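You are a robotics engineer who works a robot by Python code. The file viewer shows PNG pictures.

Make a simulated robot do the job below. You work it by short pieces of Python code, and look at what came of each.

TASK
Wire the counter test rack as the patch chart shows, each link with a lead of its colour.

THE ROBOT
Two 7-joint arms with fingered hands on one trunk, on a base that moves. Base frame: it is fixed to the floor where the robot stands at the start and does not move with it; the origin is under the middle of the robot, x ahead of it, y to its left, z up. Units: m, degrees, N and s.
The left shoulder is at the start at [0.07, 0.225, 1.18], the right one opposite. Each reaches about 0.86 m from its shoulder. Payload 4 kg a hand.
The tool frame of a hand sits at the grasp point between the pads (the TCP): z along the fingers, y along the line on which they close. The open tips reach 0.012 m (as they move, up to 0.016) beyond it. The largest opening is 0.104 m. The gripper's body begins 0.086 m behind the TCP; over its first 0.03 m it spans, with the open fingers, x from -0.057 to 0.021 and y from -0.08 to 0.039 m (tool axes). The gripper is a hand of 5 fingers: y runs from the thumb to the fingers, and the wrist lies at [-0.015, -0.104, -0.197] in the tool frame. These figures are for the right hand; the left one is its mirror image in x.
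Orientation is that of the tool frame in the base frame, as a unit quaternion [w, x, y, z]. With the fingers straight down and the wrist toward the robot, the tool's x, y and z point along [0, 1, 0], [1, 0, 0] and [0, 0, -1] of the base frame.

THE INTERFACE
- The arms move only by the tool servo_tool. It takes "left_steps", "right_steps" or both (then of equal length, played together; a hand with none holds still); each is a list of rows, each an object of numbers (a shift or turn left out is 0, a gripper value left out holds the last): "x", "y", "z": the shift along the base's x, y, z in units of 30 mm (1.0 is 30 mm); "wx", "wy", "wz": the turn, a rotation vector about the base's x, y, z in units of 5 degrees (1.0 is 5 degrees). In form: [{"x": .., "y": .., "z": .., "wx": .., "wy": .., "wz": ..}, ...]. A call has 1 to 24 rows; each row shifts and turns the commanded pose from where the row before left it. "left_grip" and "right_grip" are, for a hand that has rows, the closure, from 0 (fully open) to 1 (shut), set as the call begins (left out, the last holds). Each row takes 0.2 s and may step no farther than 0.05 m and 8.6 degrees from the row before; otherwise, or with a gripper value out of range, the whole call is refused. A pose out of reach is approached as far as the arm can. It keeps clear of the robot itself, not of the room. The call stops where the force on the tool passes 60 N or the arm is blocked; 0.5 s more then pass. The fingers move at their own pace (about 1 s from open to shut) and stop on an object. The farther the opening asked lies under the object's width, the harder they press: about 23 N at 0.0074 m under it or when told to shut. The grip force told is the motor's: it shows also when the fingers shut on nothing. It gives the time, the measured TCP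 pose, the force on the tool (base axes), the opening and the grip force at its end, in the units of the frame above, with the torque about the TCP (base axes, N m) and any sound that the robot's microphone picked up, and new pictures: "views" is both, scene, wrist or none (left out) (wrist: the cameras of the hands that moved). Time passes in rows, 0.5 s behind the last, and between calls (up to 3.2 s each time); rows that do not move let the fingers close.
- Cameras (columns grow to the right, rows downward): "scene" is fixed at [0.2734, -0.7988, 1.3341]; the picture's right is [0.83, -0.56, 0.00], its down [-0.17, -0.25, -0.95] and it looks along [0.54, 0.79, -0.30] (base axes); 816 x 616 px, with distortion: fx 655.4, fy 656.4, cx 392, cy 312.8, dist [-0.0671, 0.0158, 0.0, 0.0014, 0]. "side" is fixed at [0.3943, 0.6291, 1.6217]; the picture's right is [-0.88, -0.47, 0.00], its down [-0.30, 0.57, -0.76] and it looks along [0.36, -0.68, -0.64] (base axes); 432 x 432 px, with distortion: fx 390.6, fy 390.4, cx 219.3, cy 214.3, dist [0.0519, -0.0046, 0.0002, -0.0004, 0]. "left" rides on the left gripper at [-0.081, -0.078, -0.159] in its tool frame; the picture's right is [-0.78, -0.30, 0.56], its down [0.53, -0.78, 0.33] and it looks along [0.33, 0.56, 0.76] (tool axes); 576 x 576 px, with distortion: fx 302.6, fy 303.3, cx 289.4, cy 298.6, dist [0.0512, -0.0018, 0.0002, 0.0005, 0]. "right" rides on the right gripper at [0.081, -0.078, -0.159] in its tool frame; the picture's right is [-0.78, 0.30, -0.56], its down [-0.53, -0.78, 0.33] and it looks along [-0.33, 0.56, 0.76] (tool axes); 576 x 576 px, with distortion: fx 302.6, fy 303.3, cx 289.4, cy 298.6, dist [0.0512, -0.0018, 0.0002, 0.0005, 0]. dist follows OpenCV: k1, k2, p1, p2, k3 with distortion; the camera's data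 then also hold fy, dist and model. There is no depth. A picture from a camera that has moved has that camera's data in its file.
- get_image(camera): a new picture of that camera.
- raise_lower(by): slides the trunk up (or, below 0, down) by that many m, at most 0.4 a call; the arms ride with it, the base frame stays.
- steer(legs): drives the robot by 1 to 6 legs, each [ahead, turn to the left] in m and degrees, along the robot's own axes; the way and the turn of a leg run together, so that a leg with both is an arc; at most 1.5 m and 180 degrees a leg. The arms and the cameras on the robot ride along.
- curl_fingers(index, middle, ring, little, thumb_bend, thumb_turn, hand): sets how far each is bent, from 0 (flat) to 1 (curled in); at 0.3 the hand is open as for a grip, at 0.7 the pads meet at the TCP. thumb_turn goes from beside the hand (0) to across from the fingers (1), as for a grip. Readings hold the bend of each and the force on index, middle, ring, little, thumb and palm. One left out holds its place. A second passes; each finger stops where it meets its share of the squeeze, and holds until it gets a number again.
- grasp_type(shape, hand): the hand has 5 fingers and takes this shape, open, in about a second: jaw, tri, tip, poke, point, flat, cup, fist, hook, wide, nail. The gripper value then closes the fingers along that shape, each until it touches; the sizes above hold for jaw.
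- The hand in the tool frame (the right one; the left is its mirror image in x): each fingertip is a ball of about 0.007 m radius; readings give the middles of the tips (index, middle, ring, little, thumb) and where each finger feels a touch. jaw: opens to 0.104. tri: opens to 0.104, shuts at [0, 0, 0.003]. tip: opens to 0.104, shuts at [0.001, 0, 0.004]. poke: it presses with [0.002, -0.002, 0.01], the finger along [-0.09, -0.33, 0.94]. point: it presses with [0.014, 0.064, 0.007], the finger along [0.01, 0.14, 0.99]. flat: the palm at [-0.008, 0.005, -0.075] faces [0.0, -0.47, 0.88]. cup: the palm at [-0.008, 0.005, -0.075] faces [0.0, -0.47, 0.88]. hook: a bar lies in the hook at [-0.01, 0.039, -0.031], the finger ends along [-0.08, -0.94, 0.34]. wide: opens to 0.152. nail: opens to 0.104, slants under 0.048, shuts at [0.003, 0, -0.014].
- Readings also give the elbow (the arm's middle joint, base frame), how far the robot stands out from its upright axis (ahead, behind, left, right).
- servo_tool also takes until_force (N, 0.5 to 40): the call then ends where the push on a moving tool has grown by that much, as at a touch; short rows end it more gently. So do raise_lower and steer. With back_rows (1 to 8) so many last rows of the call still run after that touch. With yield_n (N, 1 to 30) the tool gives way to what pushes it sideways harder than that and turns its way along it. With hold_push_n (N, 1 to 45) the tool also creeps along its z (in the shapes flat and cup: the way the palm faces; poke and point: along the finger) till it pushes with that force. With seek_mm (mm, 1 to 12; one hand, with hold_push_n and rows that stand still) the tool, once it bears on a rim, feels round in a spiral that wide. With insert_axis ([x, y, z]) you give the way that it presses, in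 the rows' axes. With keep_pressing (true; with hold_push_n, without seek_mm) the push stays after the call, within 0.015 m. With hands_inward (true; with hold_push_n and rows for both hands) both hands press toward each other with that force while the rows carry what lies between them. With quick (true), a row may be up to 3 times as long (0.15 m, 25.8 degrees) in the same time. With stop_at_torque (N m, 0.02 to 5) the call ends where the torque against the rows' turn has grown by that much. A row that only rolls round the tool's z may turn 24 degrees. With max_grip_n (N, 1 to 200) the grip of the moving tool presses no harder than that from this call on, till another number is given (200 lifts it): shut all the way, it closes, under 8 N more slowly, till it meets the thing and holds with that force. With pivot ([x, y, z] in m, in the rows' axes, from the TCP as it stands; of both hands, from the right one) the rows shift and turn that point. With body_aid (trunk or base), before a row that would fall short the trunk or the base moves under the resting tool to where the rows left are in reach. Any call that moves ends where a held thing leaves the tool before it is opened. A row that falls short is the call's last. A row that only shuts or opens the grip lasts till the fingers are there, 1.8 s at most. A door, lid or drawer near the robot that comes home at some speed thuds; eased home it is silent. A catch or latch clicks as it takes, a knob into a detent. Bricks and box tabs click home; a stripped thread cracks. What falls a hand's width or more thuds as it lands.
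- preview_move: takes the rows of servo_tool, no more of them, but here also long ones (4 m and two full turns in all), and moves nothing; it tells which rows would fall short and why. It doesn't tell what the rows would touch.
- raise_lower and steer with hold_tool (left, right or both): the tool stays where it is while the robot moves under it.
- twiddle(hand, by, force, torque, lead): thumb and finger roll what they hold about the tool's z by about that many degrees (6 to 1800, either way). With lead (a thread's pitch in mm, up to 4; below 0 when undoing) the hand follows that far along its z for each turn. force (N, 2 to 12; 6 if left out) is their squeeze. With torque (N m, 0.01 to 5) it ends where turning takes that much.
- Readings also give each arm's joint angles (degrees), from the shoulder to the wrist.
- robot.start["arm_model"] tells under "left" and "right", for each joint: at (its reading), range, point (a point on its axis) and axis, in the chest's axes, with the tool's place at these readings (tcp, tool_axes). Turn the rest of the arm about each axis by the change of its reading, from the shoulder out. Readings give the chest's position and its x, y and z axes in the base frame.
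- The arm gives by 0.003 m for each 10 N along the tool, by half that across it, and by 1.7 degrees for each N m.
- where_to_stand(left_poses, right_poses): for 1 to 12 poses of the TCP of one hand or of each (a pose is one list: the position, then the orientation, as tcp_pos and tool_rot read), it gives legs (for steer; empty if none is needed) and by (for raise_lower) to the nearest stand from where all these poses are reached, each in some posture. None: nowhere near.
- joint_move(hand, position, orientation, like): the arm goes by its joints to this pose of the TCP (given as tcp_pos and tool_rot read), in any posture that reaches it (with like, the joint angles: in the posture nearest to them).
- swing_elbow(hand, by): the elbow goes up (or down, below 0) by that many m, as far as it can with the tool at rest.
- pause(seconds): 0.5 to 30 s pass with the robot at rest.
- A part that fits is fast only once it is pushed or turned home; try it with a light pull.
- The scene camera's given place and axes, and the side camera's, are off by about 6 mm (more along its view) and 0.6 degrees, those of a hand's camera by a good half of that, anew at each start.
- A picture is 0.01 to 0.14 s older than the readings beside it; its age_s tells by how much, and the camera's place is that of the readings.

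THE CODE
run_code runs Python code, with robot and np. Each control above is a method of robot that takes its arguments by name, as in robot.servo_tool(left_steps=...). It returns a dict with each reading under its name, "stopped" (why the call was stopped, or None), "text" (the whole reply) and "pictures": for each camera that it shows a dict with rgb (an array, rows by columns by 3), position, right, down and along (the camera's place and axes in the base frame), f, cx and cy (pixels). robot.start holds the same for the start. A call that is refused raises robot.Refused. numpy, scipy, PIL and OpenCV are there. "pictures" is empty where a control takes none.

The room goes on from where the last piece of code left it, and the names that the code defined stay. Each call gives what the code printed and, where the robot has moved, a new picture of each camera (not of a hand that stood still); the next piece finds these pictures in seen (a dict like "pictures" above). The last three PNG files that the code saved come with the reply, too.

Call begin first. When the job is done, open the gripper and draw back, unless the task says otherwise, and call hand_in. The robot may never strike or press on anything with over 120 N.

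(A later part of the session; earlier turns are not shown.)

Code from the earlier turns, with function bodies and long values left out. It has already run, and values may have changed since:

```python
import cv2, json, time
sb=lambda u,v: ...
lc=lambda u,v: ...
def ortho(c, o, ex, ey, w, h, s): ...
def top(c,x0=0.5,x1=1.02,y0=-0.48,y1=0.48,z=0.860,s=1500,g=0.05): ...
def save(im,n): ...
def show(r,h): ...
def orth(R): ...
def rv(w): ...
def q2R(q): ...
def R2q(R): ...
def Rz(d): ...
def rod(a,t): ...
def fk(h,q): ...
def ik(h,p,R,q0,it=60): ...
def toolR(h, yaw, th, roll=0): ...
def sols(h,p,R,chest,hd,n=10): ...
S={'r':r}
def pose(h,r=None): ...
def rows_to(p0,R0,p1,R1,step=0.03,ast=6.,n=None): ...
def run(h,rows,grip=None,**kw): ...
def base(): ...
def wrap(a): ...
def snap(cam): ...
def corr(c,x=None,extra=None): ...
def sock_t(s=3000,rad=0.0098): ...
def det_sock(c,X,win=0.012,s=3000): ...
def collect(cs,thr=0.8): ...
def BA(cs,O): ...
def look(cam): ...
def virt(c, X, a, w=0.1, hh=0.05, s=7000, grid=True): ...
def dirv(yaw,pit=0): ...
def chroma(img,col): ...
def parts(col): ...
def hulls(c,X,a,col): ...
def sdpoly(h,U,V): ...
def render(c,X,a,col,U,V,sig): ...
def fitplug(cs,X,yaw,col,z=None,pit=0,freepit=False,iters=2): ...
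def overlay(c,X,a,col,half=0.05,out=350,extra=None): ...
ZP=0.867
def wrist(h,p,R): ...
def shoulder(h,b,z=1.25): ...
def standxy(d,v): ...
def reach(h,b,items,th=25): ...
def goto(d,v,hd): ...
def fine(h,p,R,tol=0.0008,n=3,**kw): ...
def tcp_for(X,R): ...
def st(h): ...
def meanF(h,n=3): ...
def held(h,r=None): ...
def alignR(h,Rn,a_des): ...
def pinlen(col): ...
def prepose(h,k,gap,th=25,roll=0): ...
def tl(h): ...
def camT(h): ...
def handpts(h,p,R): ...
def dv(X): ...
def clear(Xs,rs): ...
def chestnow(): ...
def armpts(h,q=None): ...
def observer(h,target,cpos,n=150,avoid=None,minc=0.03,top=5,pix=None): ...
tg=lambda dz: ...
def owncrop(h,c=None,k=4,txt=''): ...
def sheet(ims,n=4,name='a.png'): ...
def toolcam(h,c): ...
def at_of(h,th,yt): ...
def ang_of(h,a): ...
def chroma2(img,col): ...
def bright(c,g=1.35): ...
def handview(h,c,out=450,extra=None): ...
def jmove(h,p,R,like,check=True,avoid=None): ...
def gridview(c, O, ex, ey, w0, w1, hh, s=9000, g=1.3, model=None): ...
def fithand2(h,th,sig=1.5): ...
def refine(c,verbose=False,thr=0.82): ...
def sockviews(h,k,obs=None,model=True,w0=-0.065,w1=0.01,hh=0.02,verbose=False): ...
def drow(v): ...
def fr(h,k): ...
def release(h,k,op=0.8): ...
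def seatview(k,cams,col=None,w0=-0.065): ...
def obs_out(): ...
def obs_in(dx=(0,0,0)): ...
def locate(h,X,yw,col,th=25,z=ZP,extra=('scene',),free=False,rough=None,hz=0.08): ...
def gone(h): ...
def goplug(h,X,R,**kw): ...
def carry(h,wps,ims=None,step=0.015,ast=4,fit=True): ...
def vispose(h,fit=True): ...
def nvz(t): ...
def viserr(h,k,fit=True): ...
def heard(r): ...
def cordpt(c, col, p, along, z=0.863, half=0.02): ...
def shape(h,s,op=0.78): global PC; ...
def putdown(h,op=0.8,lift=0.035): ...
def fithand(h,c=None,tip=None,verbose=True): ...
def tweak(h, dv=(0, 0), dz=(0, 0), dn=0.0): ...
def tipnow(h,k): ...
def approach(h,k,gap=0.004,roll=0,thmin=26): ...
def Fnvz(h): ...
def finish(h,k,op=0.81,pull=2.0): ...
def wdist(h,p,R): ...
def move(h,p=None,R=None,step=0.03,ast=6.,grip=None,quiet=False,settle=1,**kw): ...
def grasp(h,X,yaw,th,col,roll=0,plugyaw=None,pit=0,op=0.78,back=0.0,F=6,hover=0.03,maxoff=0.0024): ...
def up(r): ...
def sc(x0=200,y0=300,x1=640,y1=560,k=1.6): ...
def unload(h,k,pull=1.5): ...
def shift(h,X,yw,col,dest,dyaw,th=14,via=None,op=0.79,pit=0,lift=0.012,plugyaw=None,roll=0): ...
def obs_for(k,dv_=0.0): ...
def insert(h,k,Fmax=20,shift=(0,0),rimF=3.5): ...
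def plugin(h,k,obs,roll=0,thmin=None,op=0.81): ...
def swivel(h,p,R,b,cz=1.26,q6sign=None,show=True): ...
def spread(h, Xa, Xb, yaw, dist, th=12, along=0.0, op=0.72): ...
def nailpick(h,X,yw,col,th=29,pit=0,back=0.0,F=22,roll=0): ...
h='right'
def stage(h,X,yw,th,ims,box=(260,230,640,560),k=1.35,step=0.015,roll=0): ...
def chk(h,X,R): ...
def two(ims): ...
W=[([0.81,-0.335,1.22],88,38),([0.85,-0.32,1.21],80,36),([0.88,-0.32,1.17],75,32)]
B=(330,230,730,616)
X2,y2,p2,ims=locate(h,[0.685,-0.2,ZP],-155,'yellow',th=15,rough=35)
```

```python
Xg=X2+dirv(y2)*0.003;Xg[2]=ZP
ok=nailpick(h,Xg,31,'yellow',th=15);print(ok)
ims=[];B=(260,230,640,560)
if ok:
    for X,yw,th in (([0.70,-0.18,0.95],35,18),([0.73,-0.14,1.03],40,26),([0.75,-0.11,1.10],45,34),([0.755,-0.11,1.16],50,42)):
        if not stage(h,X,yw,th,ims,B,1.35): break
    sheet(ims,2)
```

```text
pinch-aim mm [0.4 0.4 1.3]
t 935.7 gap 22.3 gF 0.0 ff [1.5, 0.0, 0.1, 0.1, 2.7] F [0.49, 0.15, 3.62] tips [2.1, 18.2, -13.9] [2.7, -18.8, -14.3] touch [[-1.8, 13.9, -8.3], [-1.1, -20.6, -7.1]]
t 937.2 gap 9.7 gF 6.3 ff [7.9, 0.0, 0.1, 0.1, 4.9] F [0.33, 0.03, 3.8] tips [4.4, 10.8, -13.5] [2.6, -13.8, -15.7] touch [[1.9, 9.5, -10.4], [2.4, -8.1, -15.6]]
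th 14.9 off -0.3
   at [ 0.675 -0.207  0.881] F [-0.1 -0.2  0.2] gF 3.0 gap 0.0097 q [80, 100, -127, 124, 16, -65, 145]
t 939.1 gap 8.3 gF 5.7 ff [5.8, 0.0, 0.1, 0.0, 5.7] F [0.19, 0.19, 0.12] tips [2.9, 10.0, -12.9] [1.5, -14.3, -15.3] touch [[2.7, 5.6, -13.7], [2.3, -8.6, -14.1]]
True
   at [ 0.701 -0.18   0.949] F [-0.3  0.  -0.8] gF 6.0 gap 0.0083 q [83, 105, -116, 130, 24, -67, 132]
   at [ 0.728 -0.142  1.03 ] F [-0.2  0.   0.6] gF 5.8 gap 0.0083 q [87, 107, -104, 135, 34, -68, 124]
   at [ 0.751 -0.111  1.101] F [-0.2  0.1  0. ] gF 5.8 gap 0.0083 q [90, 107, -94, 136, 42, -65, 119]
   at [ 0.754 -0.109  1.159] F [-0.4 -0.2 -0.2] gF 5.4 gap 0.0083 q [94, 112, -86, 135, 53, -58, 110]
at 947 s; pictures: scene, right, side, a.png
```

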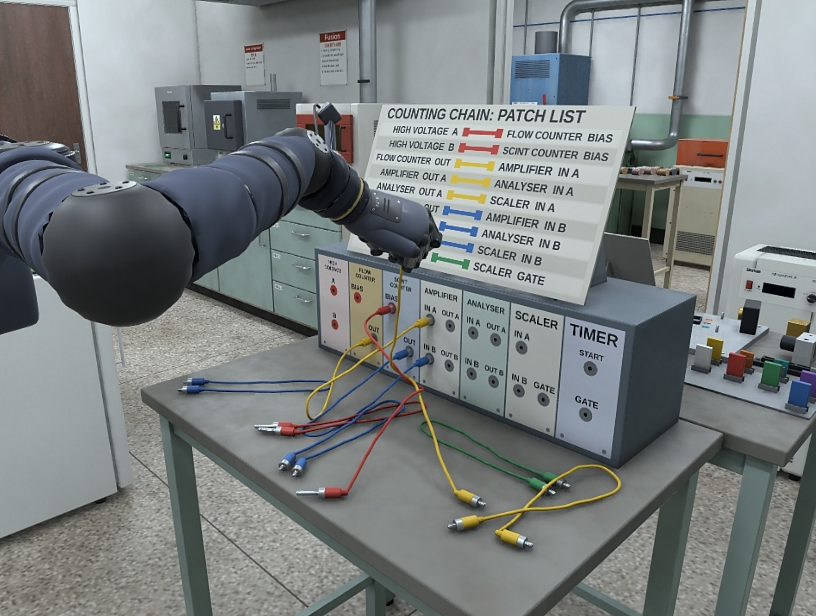

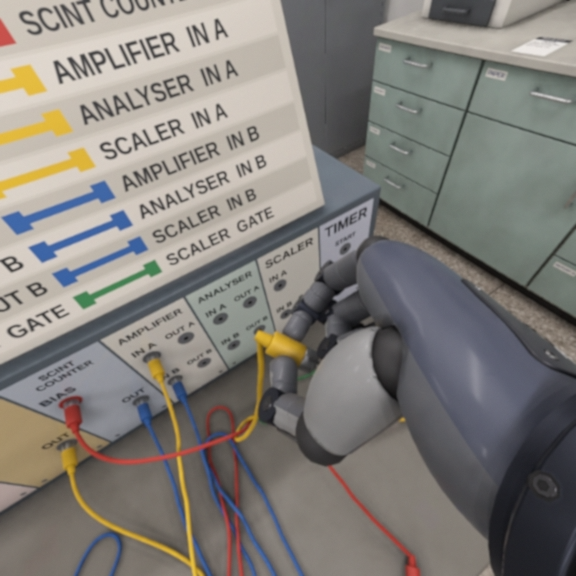

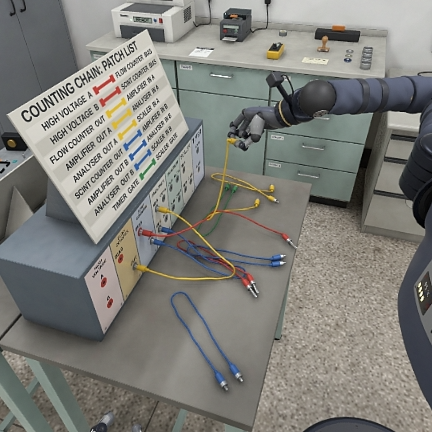

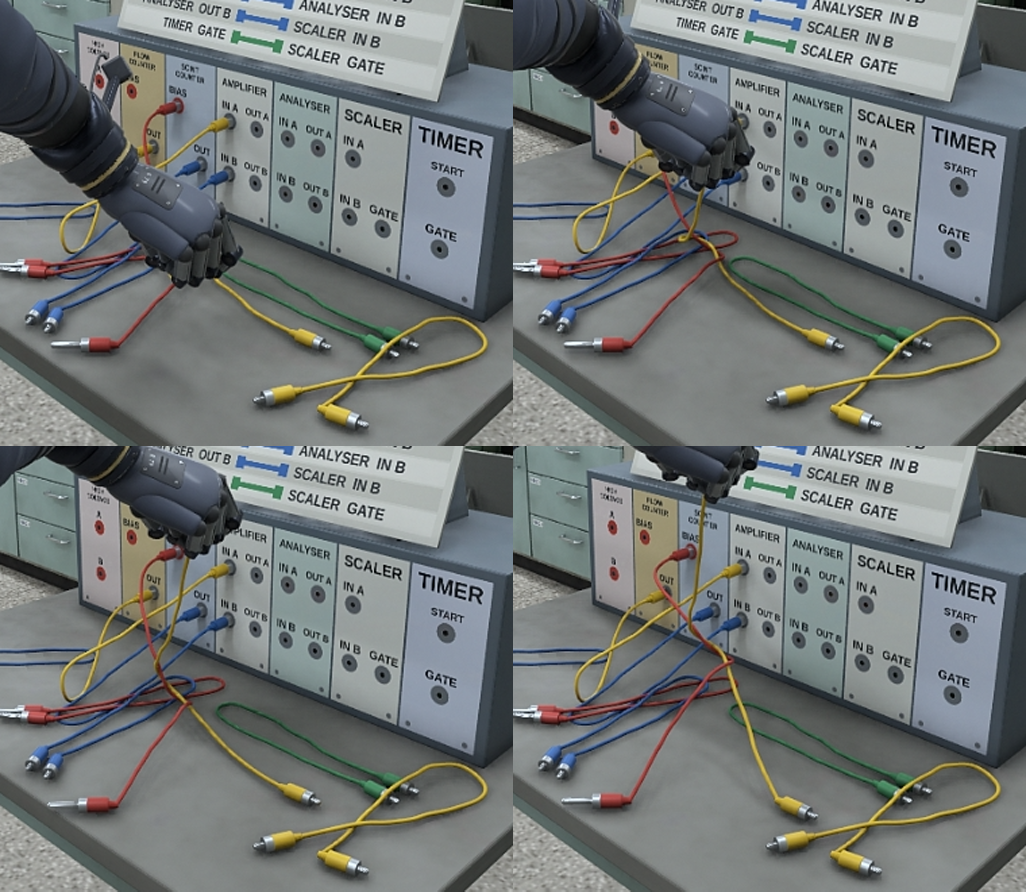

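```python
ims=[];B=(260,200,640,560)
stage(h,[0.785,-0.11,1.17],52,44,ims,B,0.9,step=0.008)
for i in range(3):
    r=up(robot.raise_lower(by=0.05));print(held(h)[0],gone(h),r['right_force']);ims.append(sc(*B,0.9))
    if gone(h): break
sheet(ims,2)
```

```text
at [ 0.787 -0.109  1.171] F [-0.2  0.3 -0.1] gF 5.8 gap 0.0084 q [93, 108, -85, 128, 57, -55, 106]
[ 0.7875 -0.1094  1.2221] None [0.0, 0.8, -0.2]
[ 0.7873 -0.1095  1.2711] None [-0.8, 0.3, 0.2]
[ 0.7876 -0.1093  1.3215] None [-1.1, 0.0, -0.7]
at 957 s; pictures: scene, right, left, side, a.png
```

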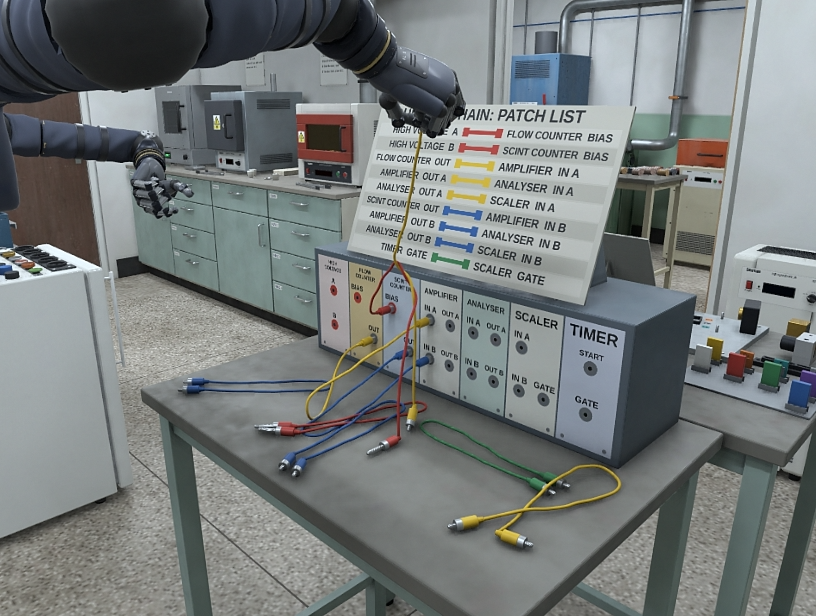

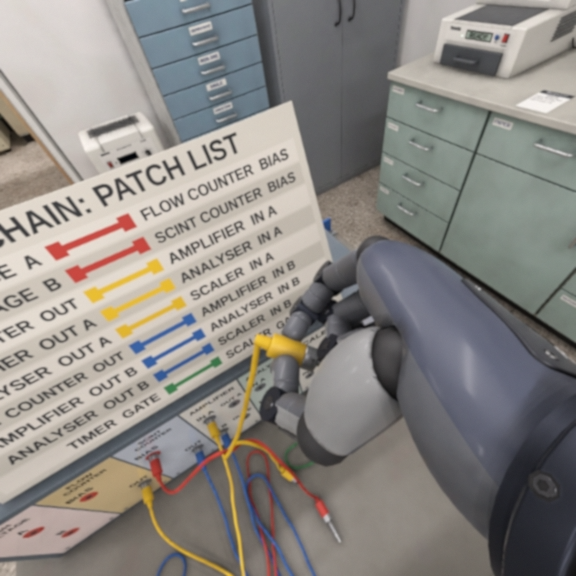

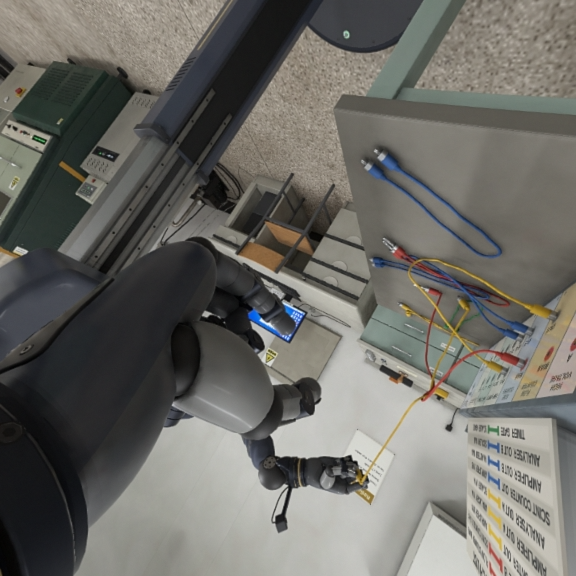

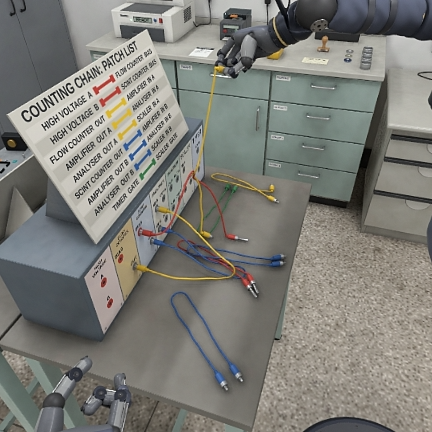

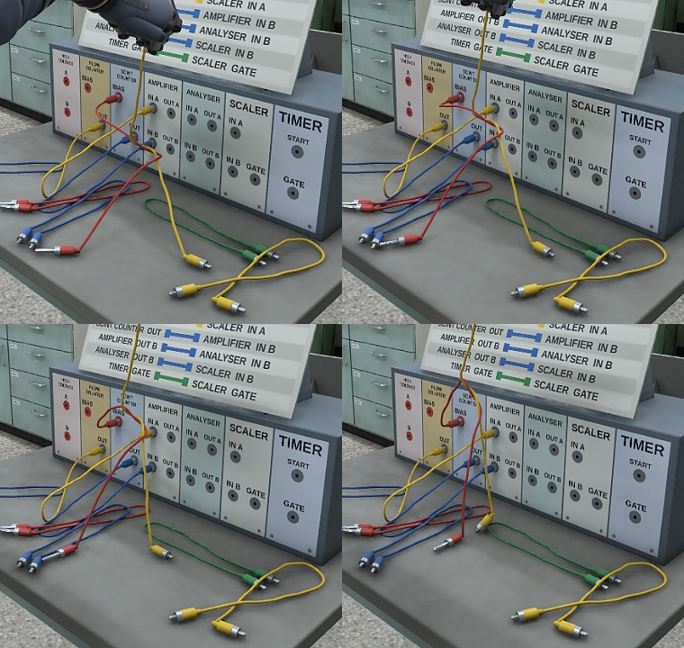

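```python
ims=[];B=(300,170,520,500)
for z in (1.345,1.37):
    stage(h,[0.785,-0.11,z],52,46,ims,B,1.15,step=0.008)
up(robot.pause(seconds=2));ims.append(sc(*B,1.15))
up(robot.pause(seconds=2));ims.append(sc(*B,1.15))
sheet(ims,4)
```

```text
at [ 0.784 -0.112  1.346] F [-0.1 -0.3 -0.7] gF 13.3 gap 0.0073 q [95, 109, -82, 128, 60, -56, 104]
   at [ 0.784 -0.109  1.371] F [ 0.5  0.7 -1.2] gF 13.1 gap 0.0073 q [96, 107, -78, 127, 64, -60, 102]
at 970 s; pictures: scene, right, side, a.png
```

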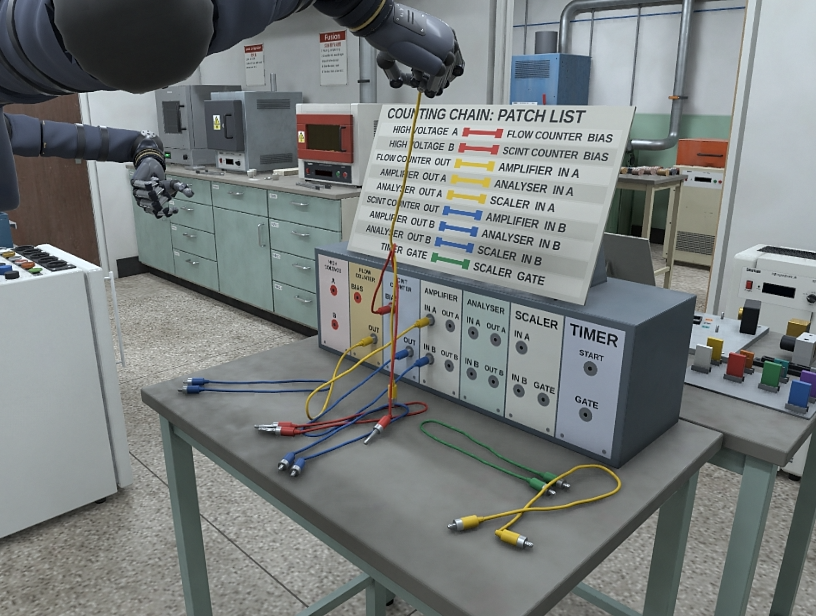

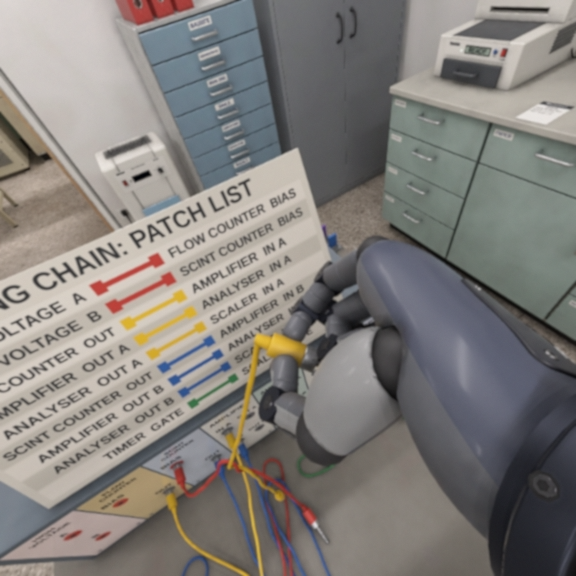

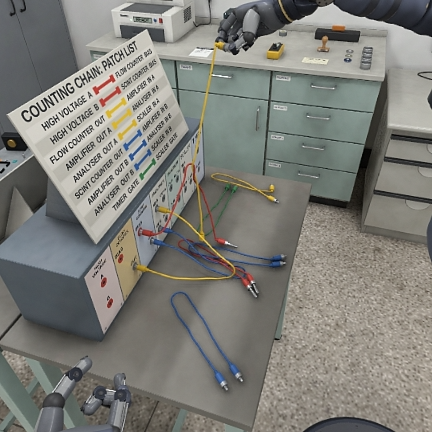

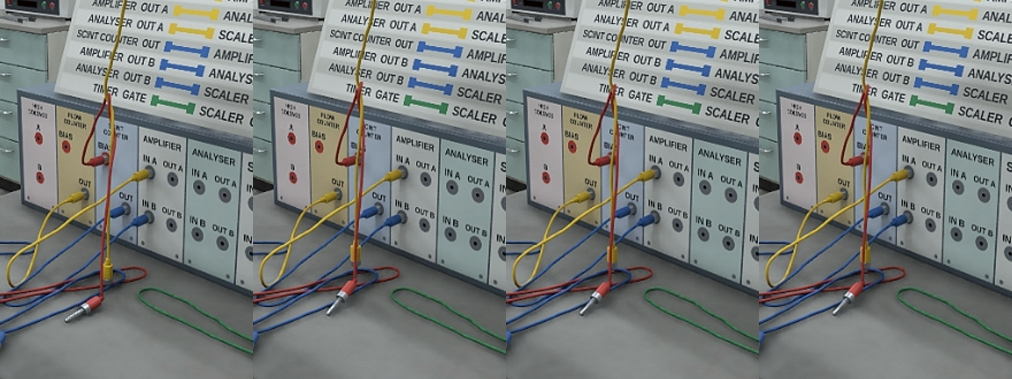

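```python
ims=[];B=(300,150,520,480)
for z in (1.39,1.41):
    stage(h,[0.785,-0.11,z],52,48,ims,B,1.15,step=0.008)
up(robot.pause(seconds=2));ims.append(sc(*B,1.15))
up(robot.pause(seconds=2));ims.append(sc(*B,1.15))
sheet(ims,4)
z=lambda cam,x,y,r=45,k=5:cv2.resize(np.ascontiguousarray(snap(cam)['rgb'][max(0,y-r):y+r,x-r:x+r]),(340,340),interpolation=cv2.INTER_CUBIC)
sheet([z('scene',392,245,50),z('side',196,172,35),z('right',230,465,55)],3,'b.png')
```

```text
at [ 0.786 -0.112  1.389] F [ 0.3 -0.4 -0.2] gF 12.8 gap 0.007 q [97, 108, -76, 126, 67, -60, 101]
   at [ 0.785 -0.107  1.41 ] F [-0.1  0.1  0.2] gF 12.7 gap 0.0071 q [98, 106, -72, 125, 69, -65, 100]
at 979 s; pictures: scene, right, side, a.png, b.png
```

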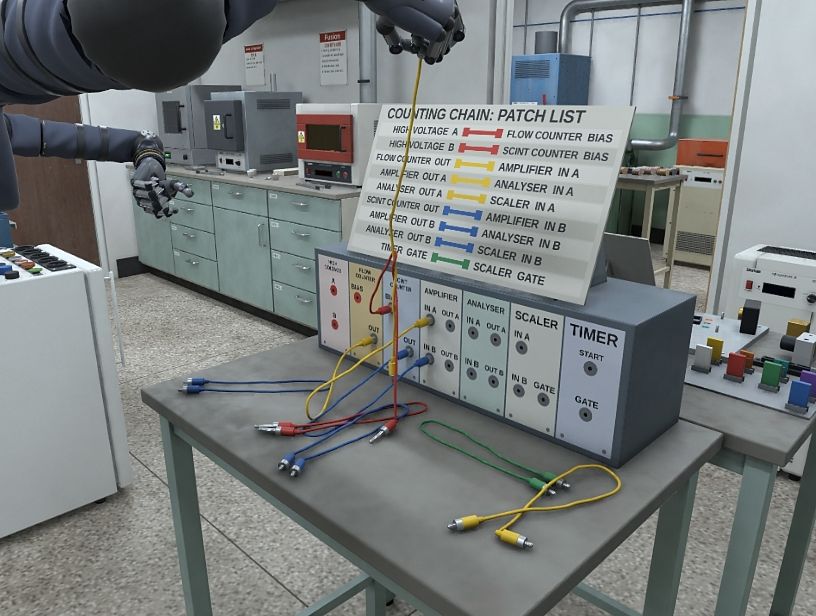

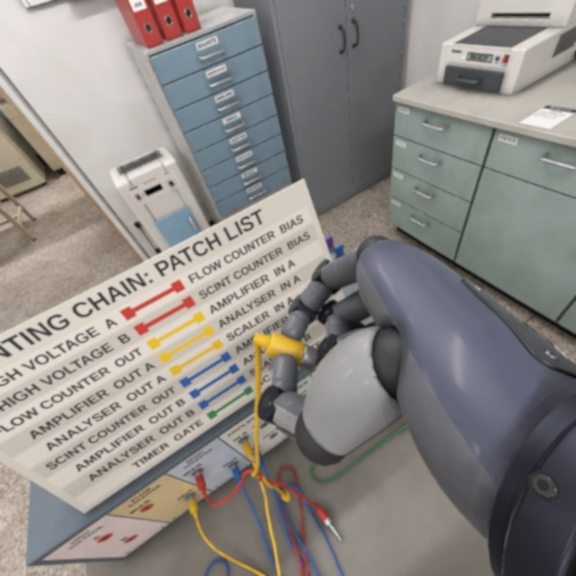

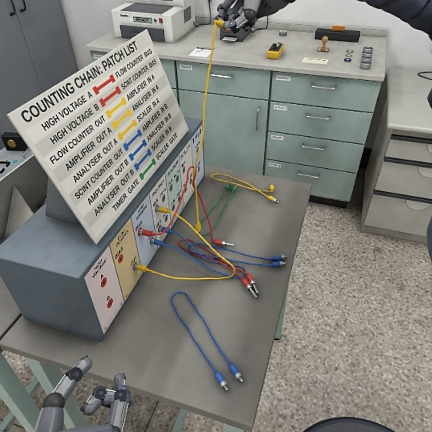

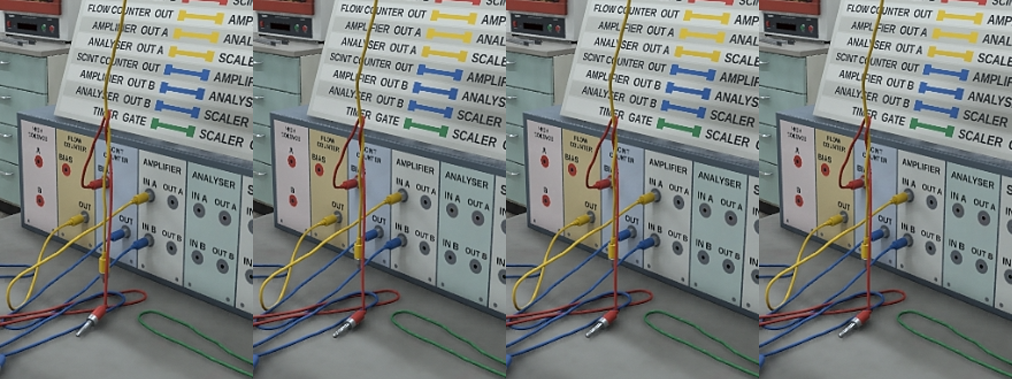

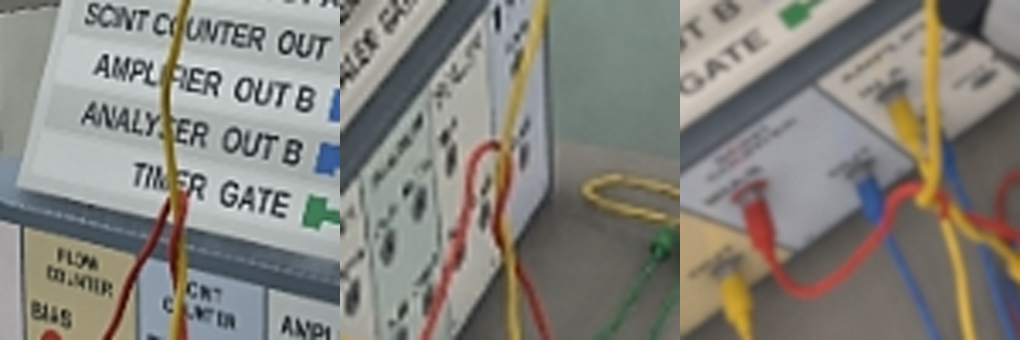

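```python
ims=[];B=(300,150,520,480)
for z,th in ((1.44,51),(1.47,54),(1.495,57),(1.52,60)):
    print(chk(h,[0.785,-0.11,z],toolR(h,52,th)))
    if not stage(h,[0.785,-0.11,z],52,th,ims,B,1.15,step=0.006): break
sheet(ims,4)
```

```text
(0.238, np.float64(0.341))
   at [ 0.783 -0.109  1.442] F [-0.2  0.  -0.8] gF 13.0 gap 0.0071 q [99, 105, -69, 124, 72, -66, 99]
(0.248, np.float64(0.35))
   at [ 0.788 -0.112  1.469] F [ 0.1  1.  -0.5] gF 13.4 gap 0.0071 q [100, 103, -66, 120, 74, -68, 99]
(0.258, np.float64(0.357))
   at [ 0.785 -0.108  1.497] F [ 0.8 -0.7 -0.4] gF 12.8 gap 0.0071 q [102, 102, -63, 120, 75, -69, 100]
(0.27, np.float64(0.365))
   at [ 0.784 -0.11   1.519] F [-0.6 -0.2 -1.2] gF 12.6 gap 0.007 q [102, 101, -61, 118, 76, -68, 100]
at 991 s; pictures: scene, right, side, a.png
```

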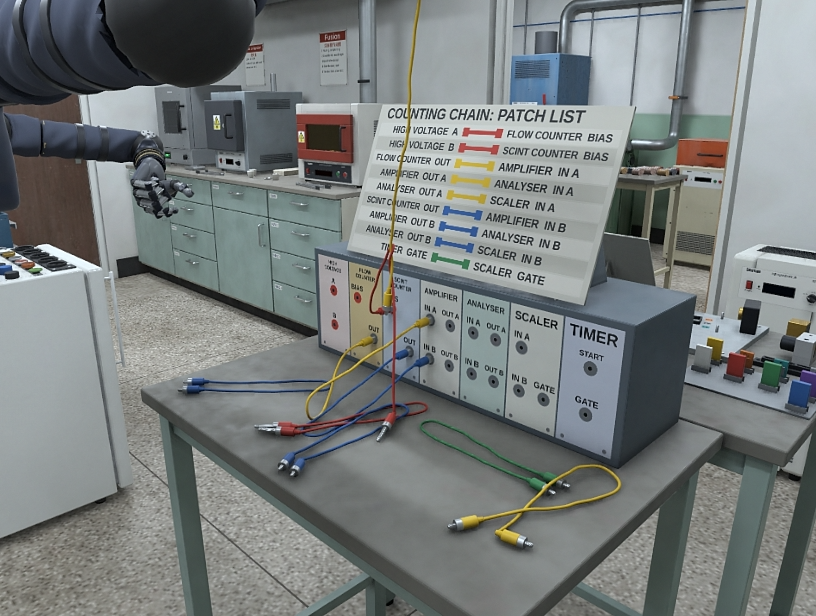

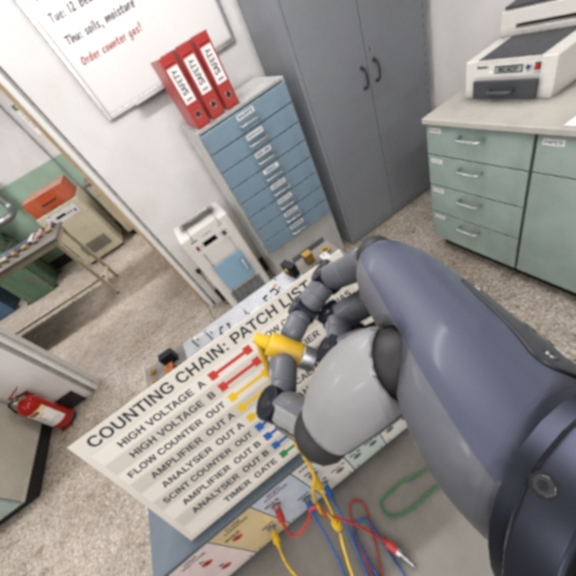

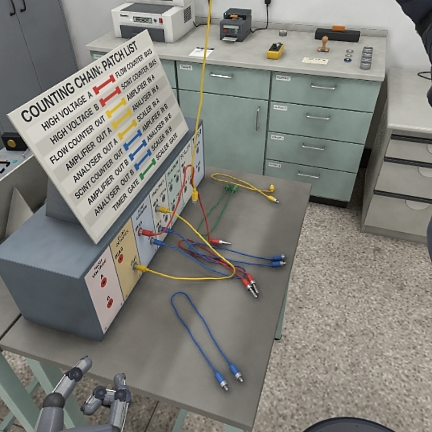

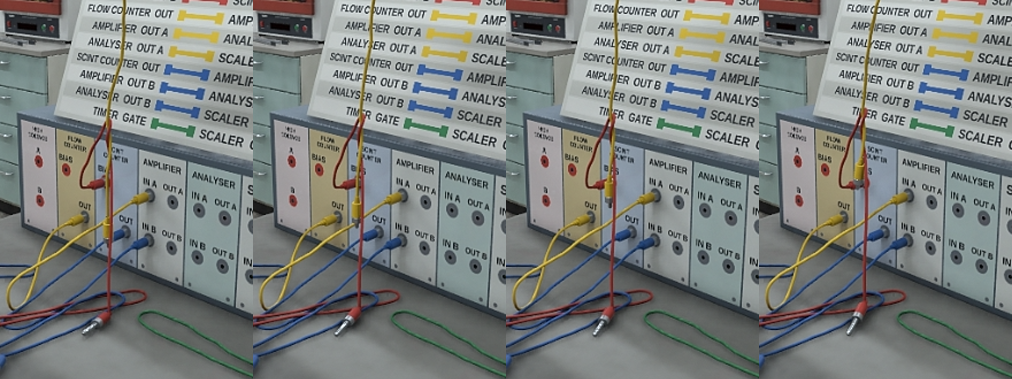

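```python
ims=[];B=(300,150,520,480)
for z,th in ((1.54,62),(1.56,64),(1.58,66),(1.60,68)):
    if not stage(h,[0.785,-0.11,z],52,th,ims,B,1.15,step=0.005): break
sheet(ims,4)
```

```text
at [ 0.785 -0.111  1.54 ] F [-0.1  0.6 -0.5] gF 12.6 gap 0.0068 q [103, 99, -59, 116, 76, -70, 100]
   at [ 0.785 -0.112  1.559] F [ 0.4  0.5 -0.3] gF 12.8 gap 0.0068 q [104, 97, -57, 115, 77, -71, 101]
   at [ 0.783 -0.109  1.582] F [-0.7 -0.2  0. ] gF 5.9 gap 0.007 q [105, 95, -54, 113, 77, -73, 101]
   at [ 0.786 -0.109  1.599] F [ 0.1  0.3 -0.9] gF 6.2 gap 0.0072 q [105, 93, -53, 111, 76, -74, 102]
at 1003 s; pictures: scene, right, side, a.png
```

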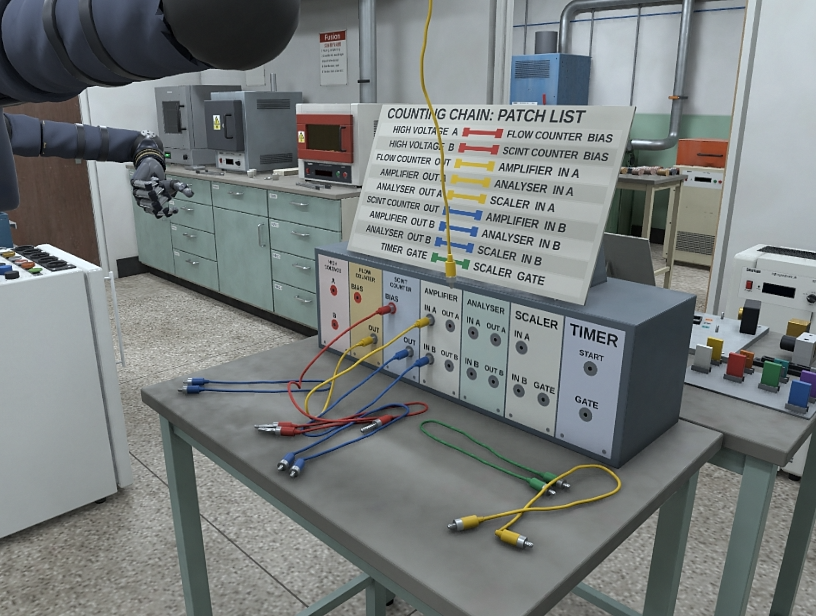

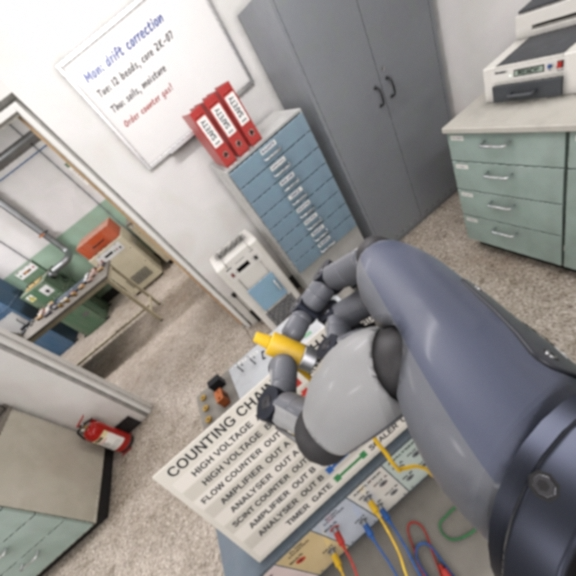

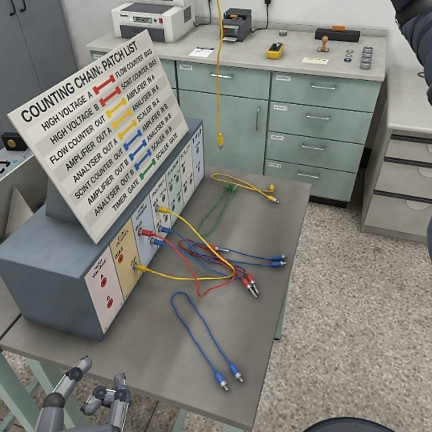

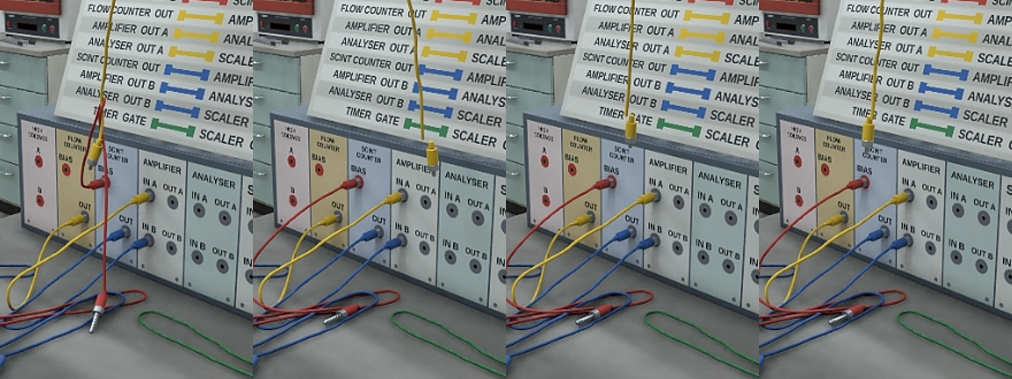

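```python
up(robot.pause(seconds=4))
ims=[];B=(330,130,730,600)
W=[([0.76,-0.21,1.46],60,56),([0.76,-0.21,1.38],65,52),([0.76,-0.21,1.34],65,50),([0.77,-0.21,1.30],65,46)]
for i,(X,yw,th) in enumerate(W):
    if not stage(h,X,yw,th,ims,B,0.64,step=0.008): break
    if i==0: up(robot.pause(seconds=6))
    two(ims)
sheet(ims,4)
```

```text
at [ 0.76  -0.209  1.461] F [ 1.  -0.7 -0.7] gF 5.5 gap 0.0077 q [110, 116, -74, 110, 95, -61, 66]
   at [ 0.76  -0.209  1.38 ] F [ 0.5 -0.5  0.2] gF 6.6 gap 0.0083 q [109, 120, -86, 110, 98, -53, 54]
   at [ 0.761 -0.214  1.34 ] F [0.3 0.  0.1] gF 5.5 gap 0.0083 q [108, 122, -91, 111, 97, -48, 51]
   at [ 0.77  -0.21   1.298] F [ 0.5 -0.9 -1.4] gF 5.8 gap 0.0083 q [106, 121, -96, 112, 92, -44, 52]
at 1035 s; pictures: scene, right, side, a.png
```

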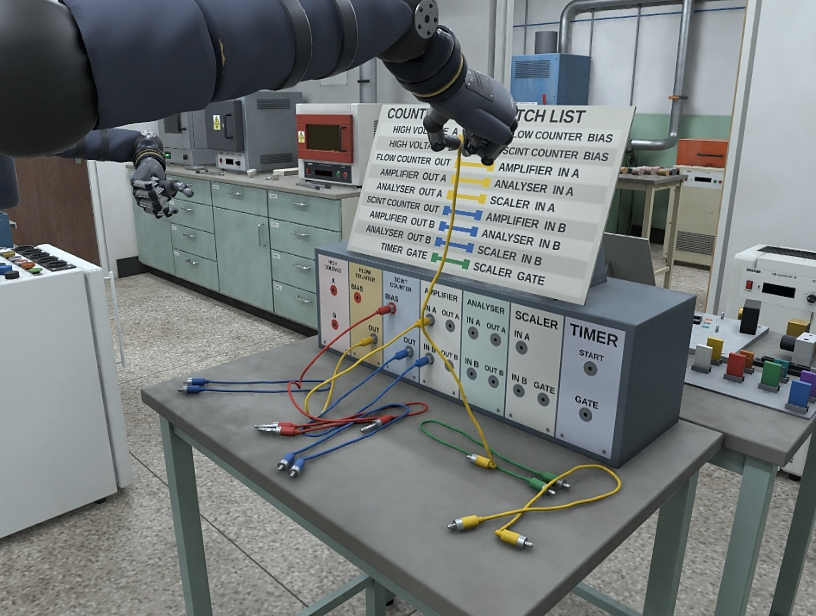

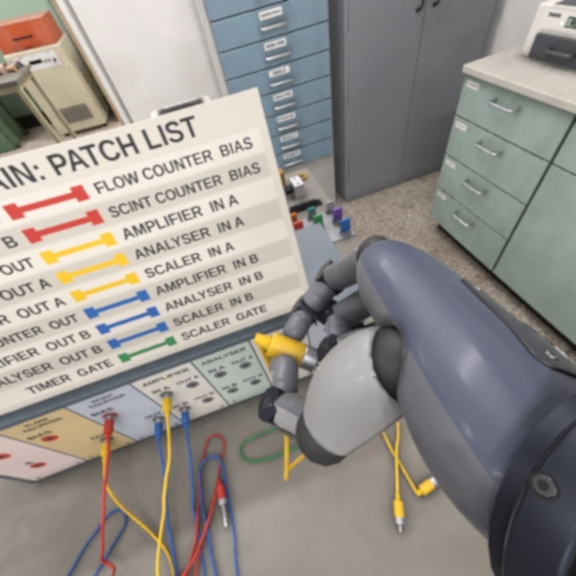

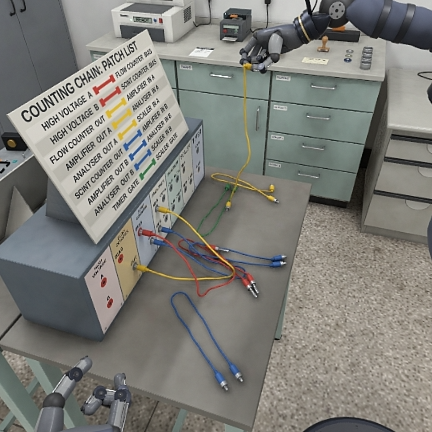

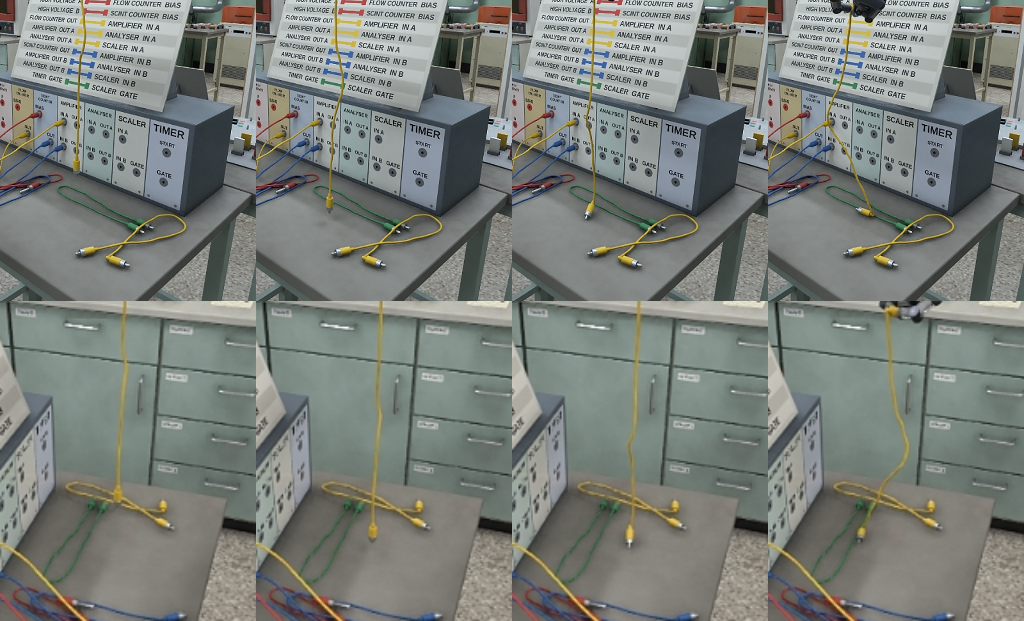

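```python
ims=[];B=(300,200,700,600)
W=[([0.76,-0.245,1.355],80,50),([0.755,-0.25,1.32],85,48),([0.72,-0.255,1.25],85,42),([0.69,-0.26,1.18],85,36)]
for X,yw,th in W: print(chk(h,X,toolR(h,yw,th)))
for i,(X,yw,th) in enumerate(W):
    if not stage(h,X,yw,th,ims,B,0.64,step=0.008): break
    if i==0: up(robot.pause(seconds=2))
    two(ims)
sheet(ims,4)
```

```text
(0.27, np.float64(0.468))
(0.264, np.float64(0.479))
(0.264, np.float64(0.453))
(0.254, np.float64(0.437))
   at [ 0.758 -0.243  1.355] F [ 0.   0.1 -0.4] gF 5.5 gap 0.0083 q [113, 117, -91, 95, 116, -62, 24]
   at [ 0.757 -0.253  1.321] F [ 1.2 -0.5 -0.2] gF 5.3 gap 0.0081 q [114, 116, -96, 90, 120, -64, 13]
   at [ 0.717 -0.252  1.251] F [-0.6  0.3  0.1] gF 5.9 gap 0.0074 q [112, 124, -102, 98, 116, -58, 8]
   at [ 0.691 -0.259  1.179] F [ 0.4 -0.5 -0.4] gF 5.3 gap 0.0074 q [113, 130, -111, 101, 110, -52, 1]
at 1052 s; pictures: scene, right, side, a.png
```

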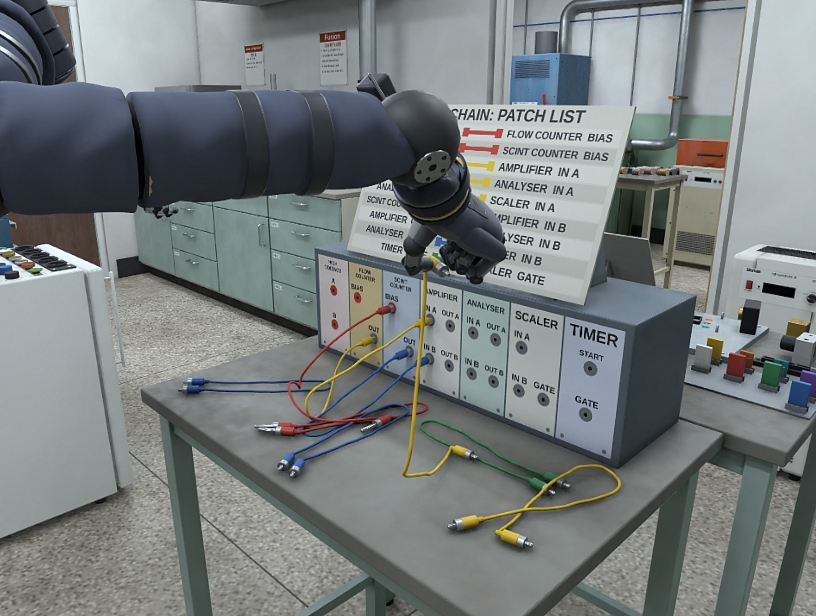

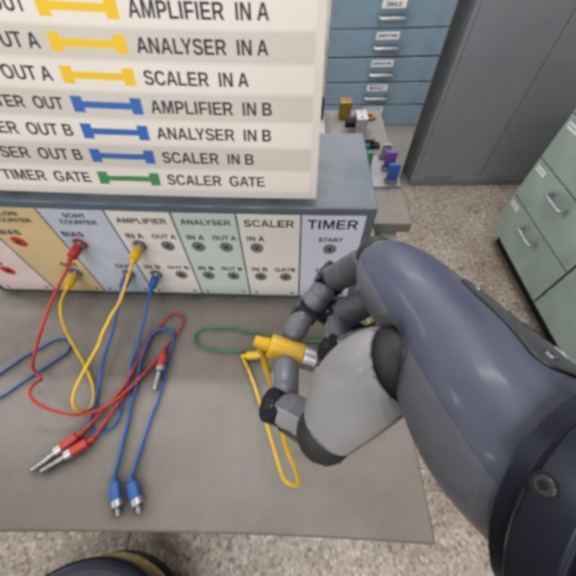

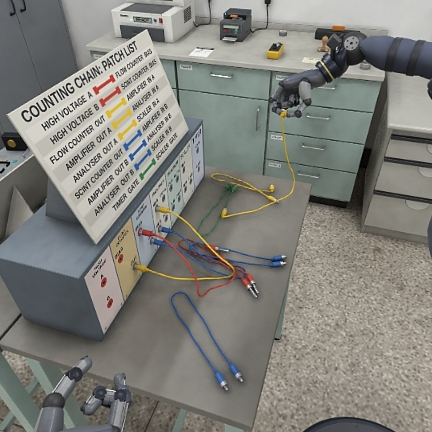

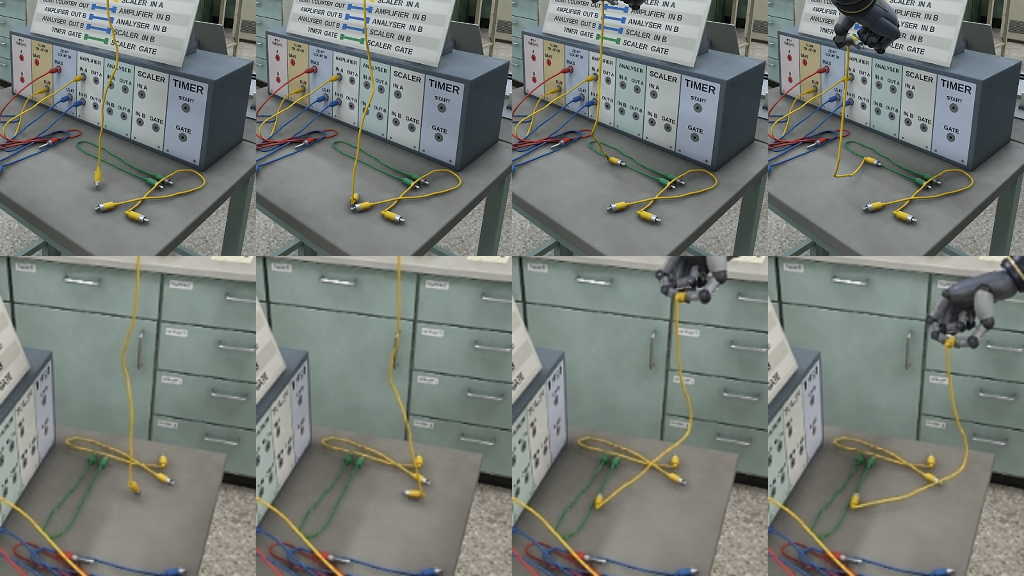

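```python
ims=[];B=(330,230,730,616)
up(robot.raise_lower(by=-0.08));ims.append(sc(*B,0.85));print(held(h)[0],S['r']['chest position'])
stage(h,[0.71,-0.255,1.06],80,28,ims,B,0.85,step=0.008)
up(robot.raise_lower(by=-0.04));print(held(h)[0],S['r']['chest position'])
stage(h,[0.745,-0.25,0.98],80,22,ims,B,0.85,step=0.008)
up(robot.raise_lower(by=-0.03));print(held(h)[0],S['r']['chest position'])
stage(h,[0.765,-0.25,0.92],80,18,ims,B,0.85,step=0.008)
stage(h,[0.77,-0.25,0.888],80,15,ims,B,0.85,step=0.008)
sheet(ims,3)
```

```text
[ 0.6909 -0.259   1.1012] [0.1838, 0.1616, 1.3287]
   at [ 0.711 -0.256  1.059] F [ 0.5 -0.1  1. ] gF 5.3 gap 0.0074 q [110, 127, -117, 104, 96, -41, 13]
[ 0.7095 -0.2561  1.0202] [0.1847, 0.1629, 1.2857]
   at [ 0.745 -0.251  0.98 ] F [ 1.  -0.4  0.1] gF 6.2 gap 0.0074 q [110, 118, -125, 100, 86, -33, 22]
[ 0.7458 -0.2503  0.9496] [0.1845, 0.1613, 1.2567]
   at [ 0.765 -0.25   0.919] F [-0.5  0.3 -0.6] gF 6.2 gap 0.0074 q [110, 111, -132, 96, 79, -27, 28]
   at [ 0.769 -0.249  0.888] F [-0.6  0.4 -1.1] gF 6.1 gap 0.0074 q [104, 104, -136, 94, 73, -18, 39]
at 1063 s; pictures: scene, right, left, side, a.png
```

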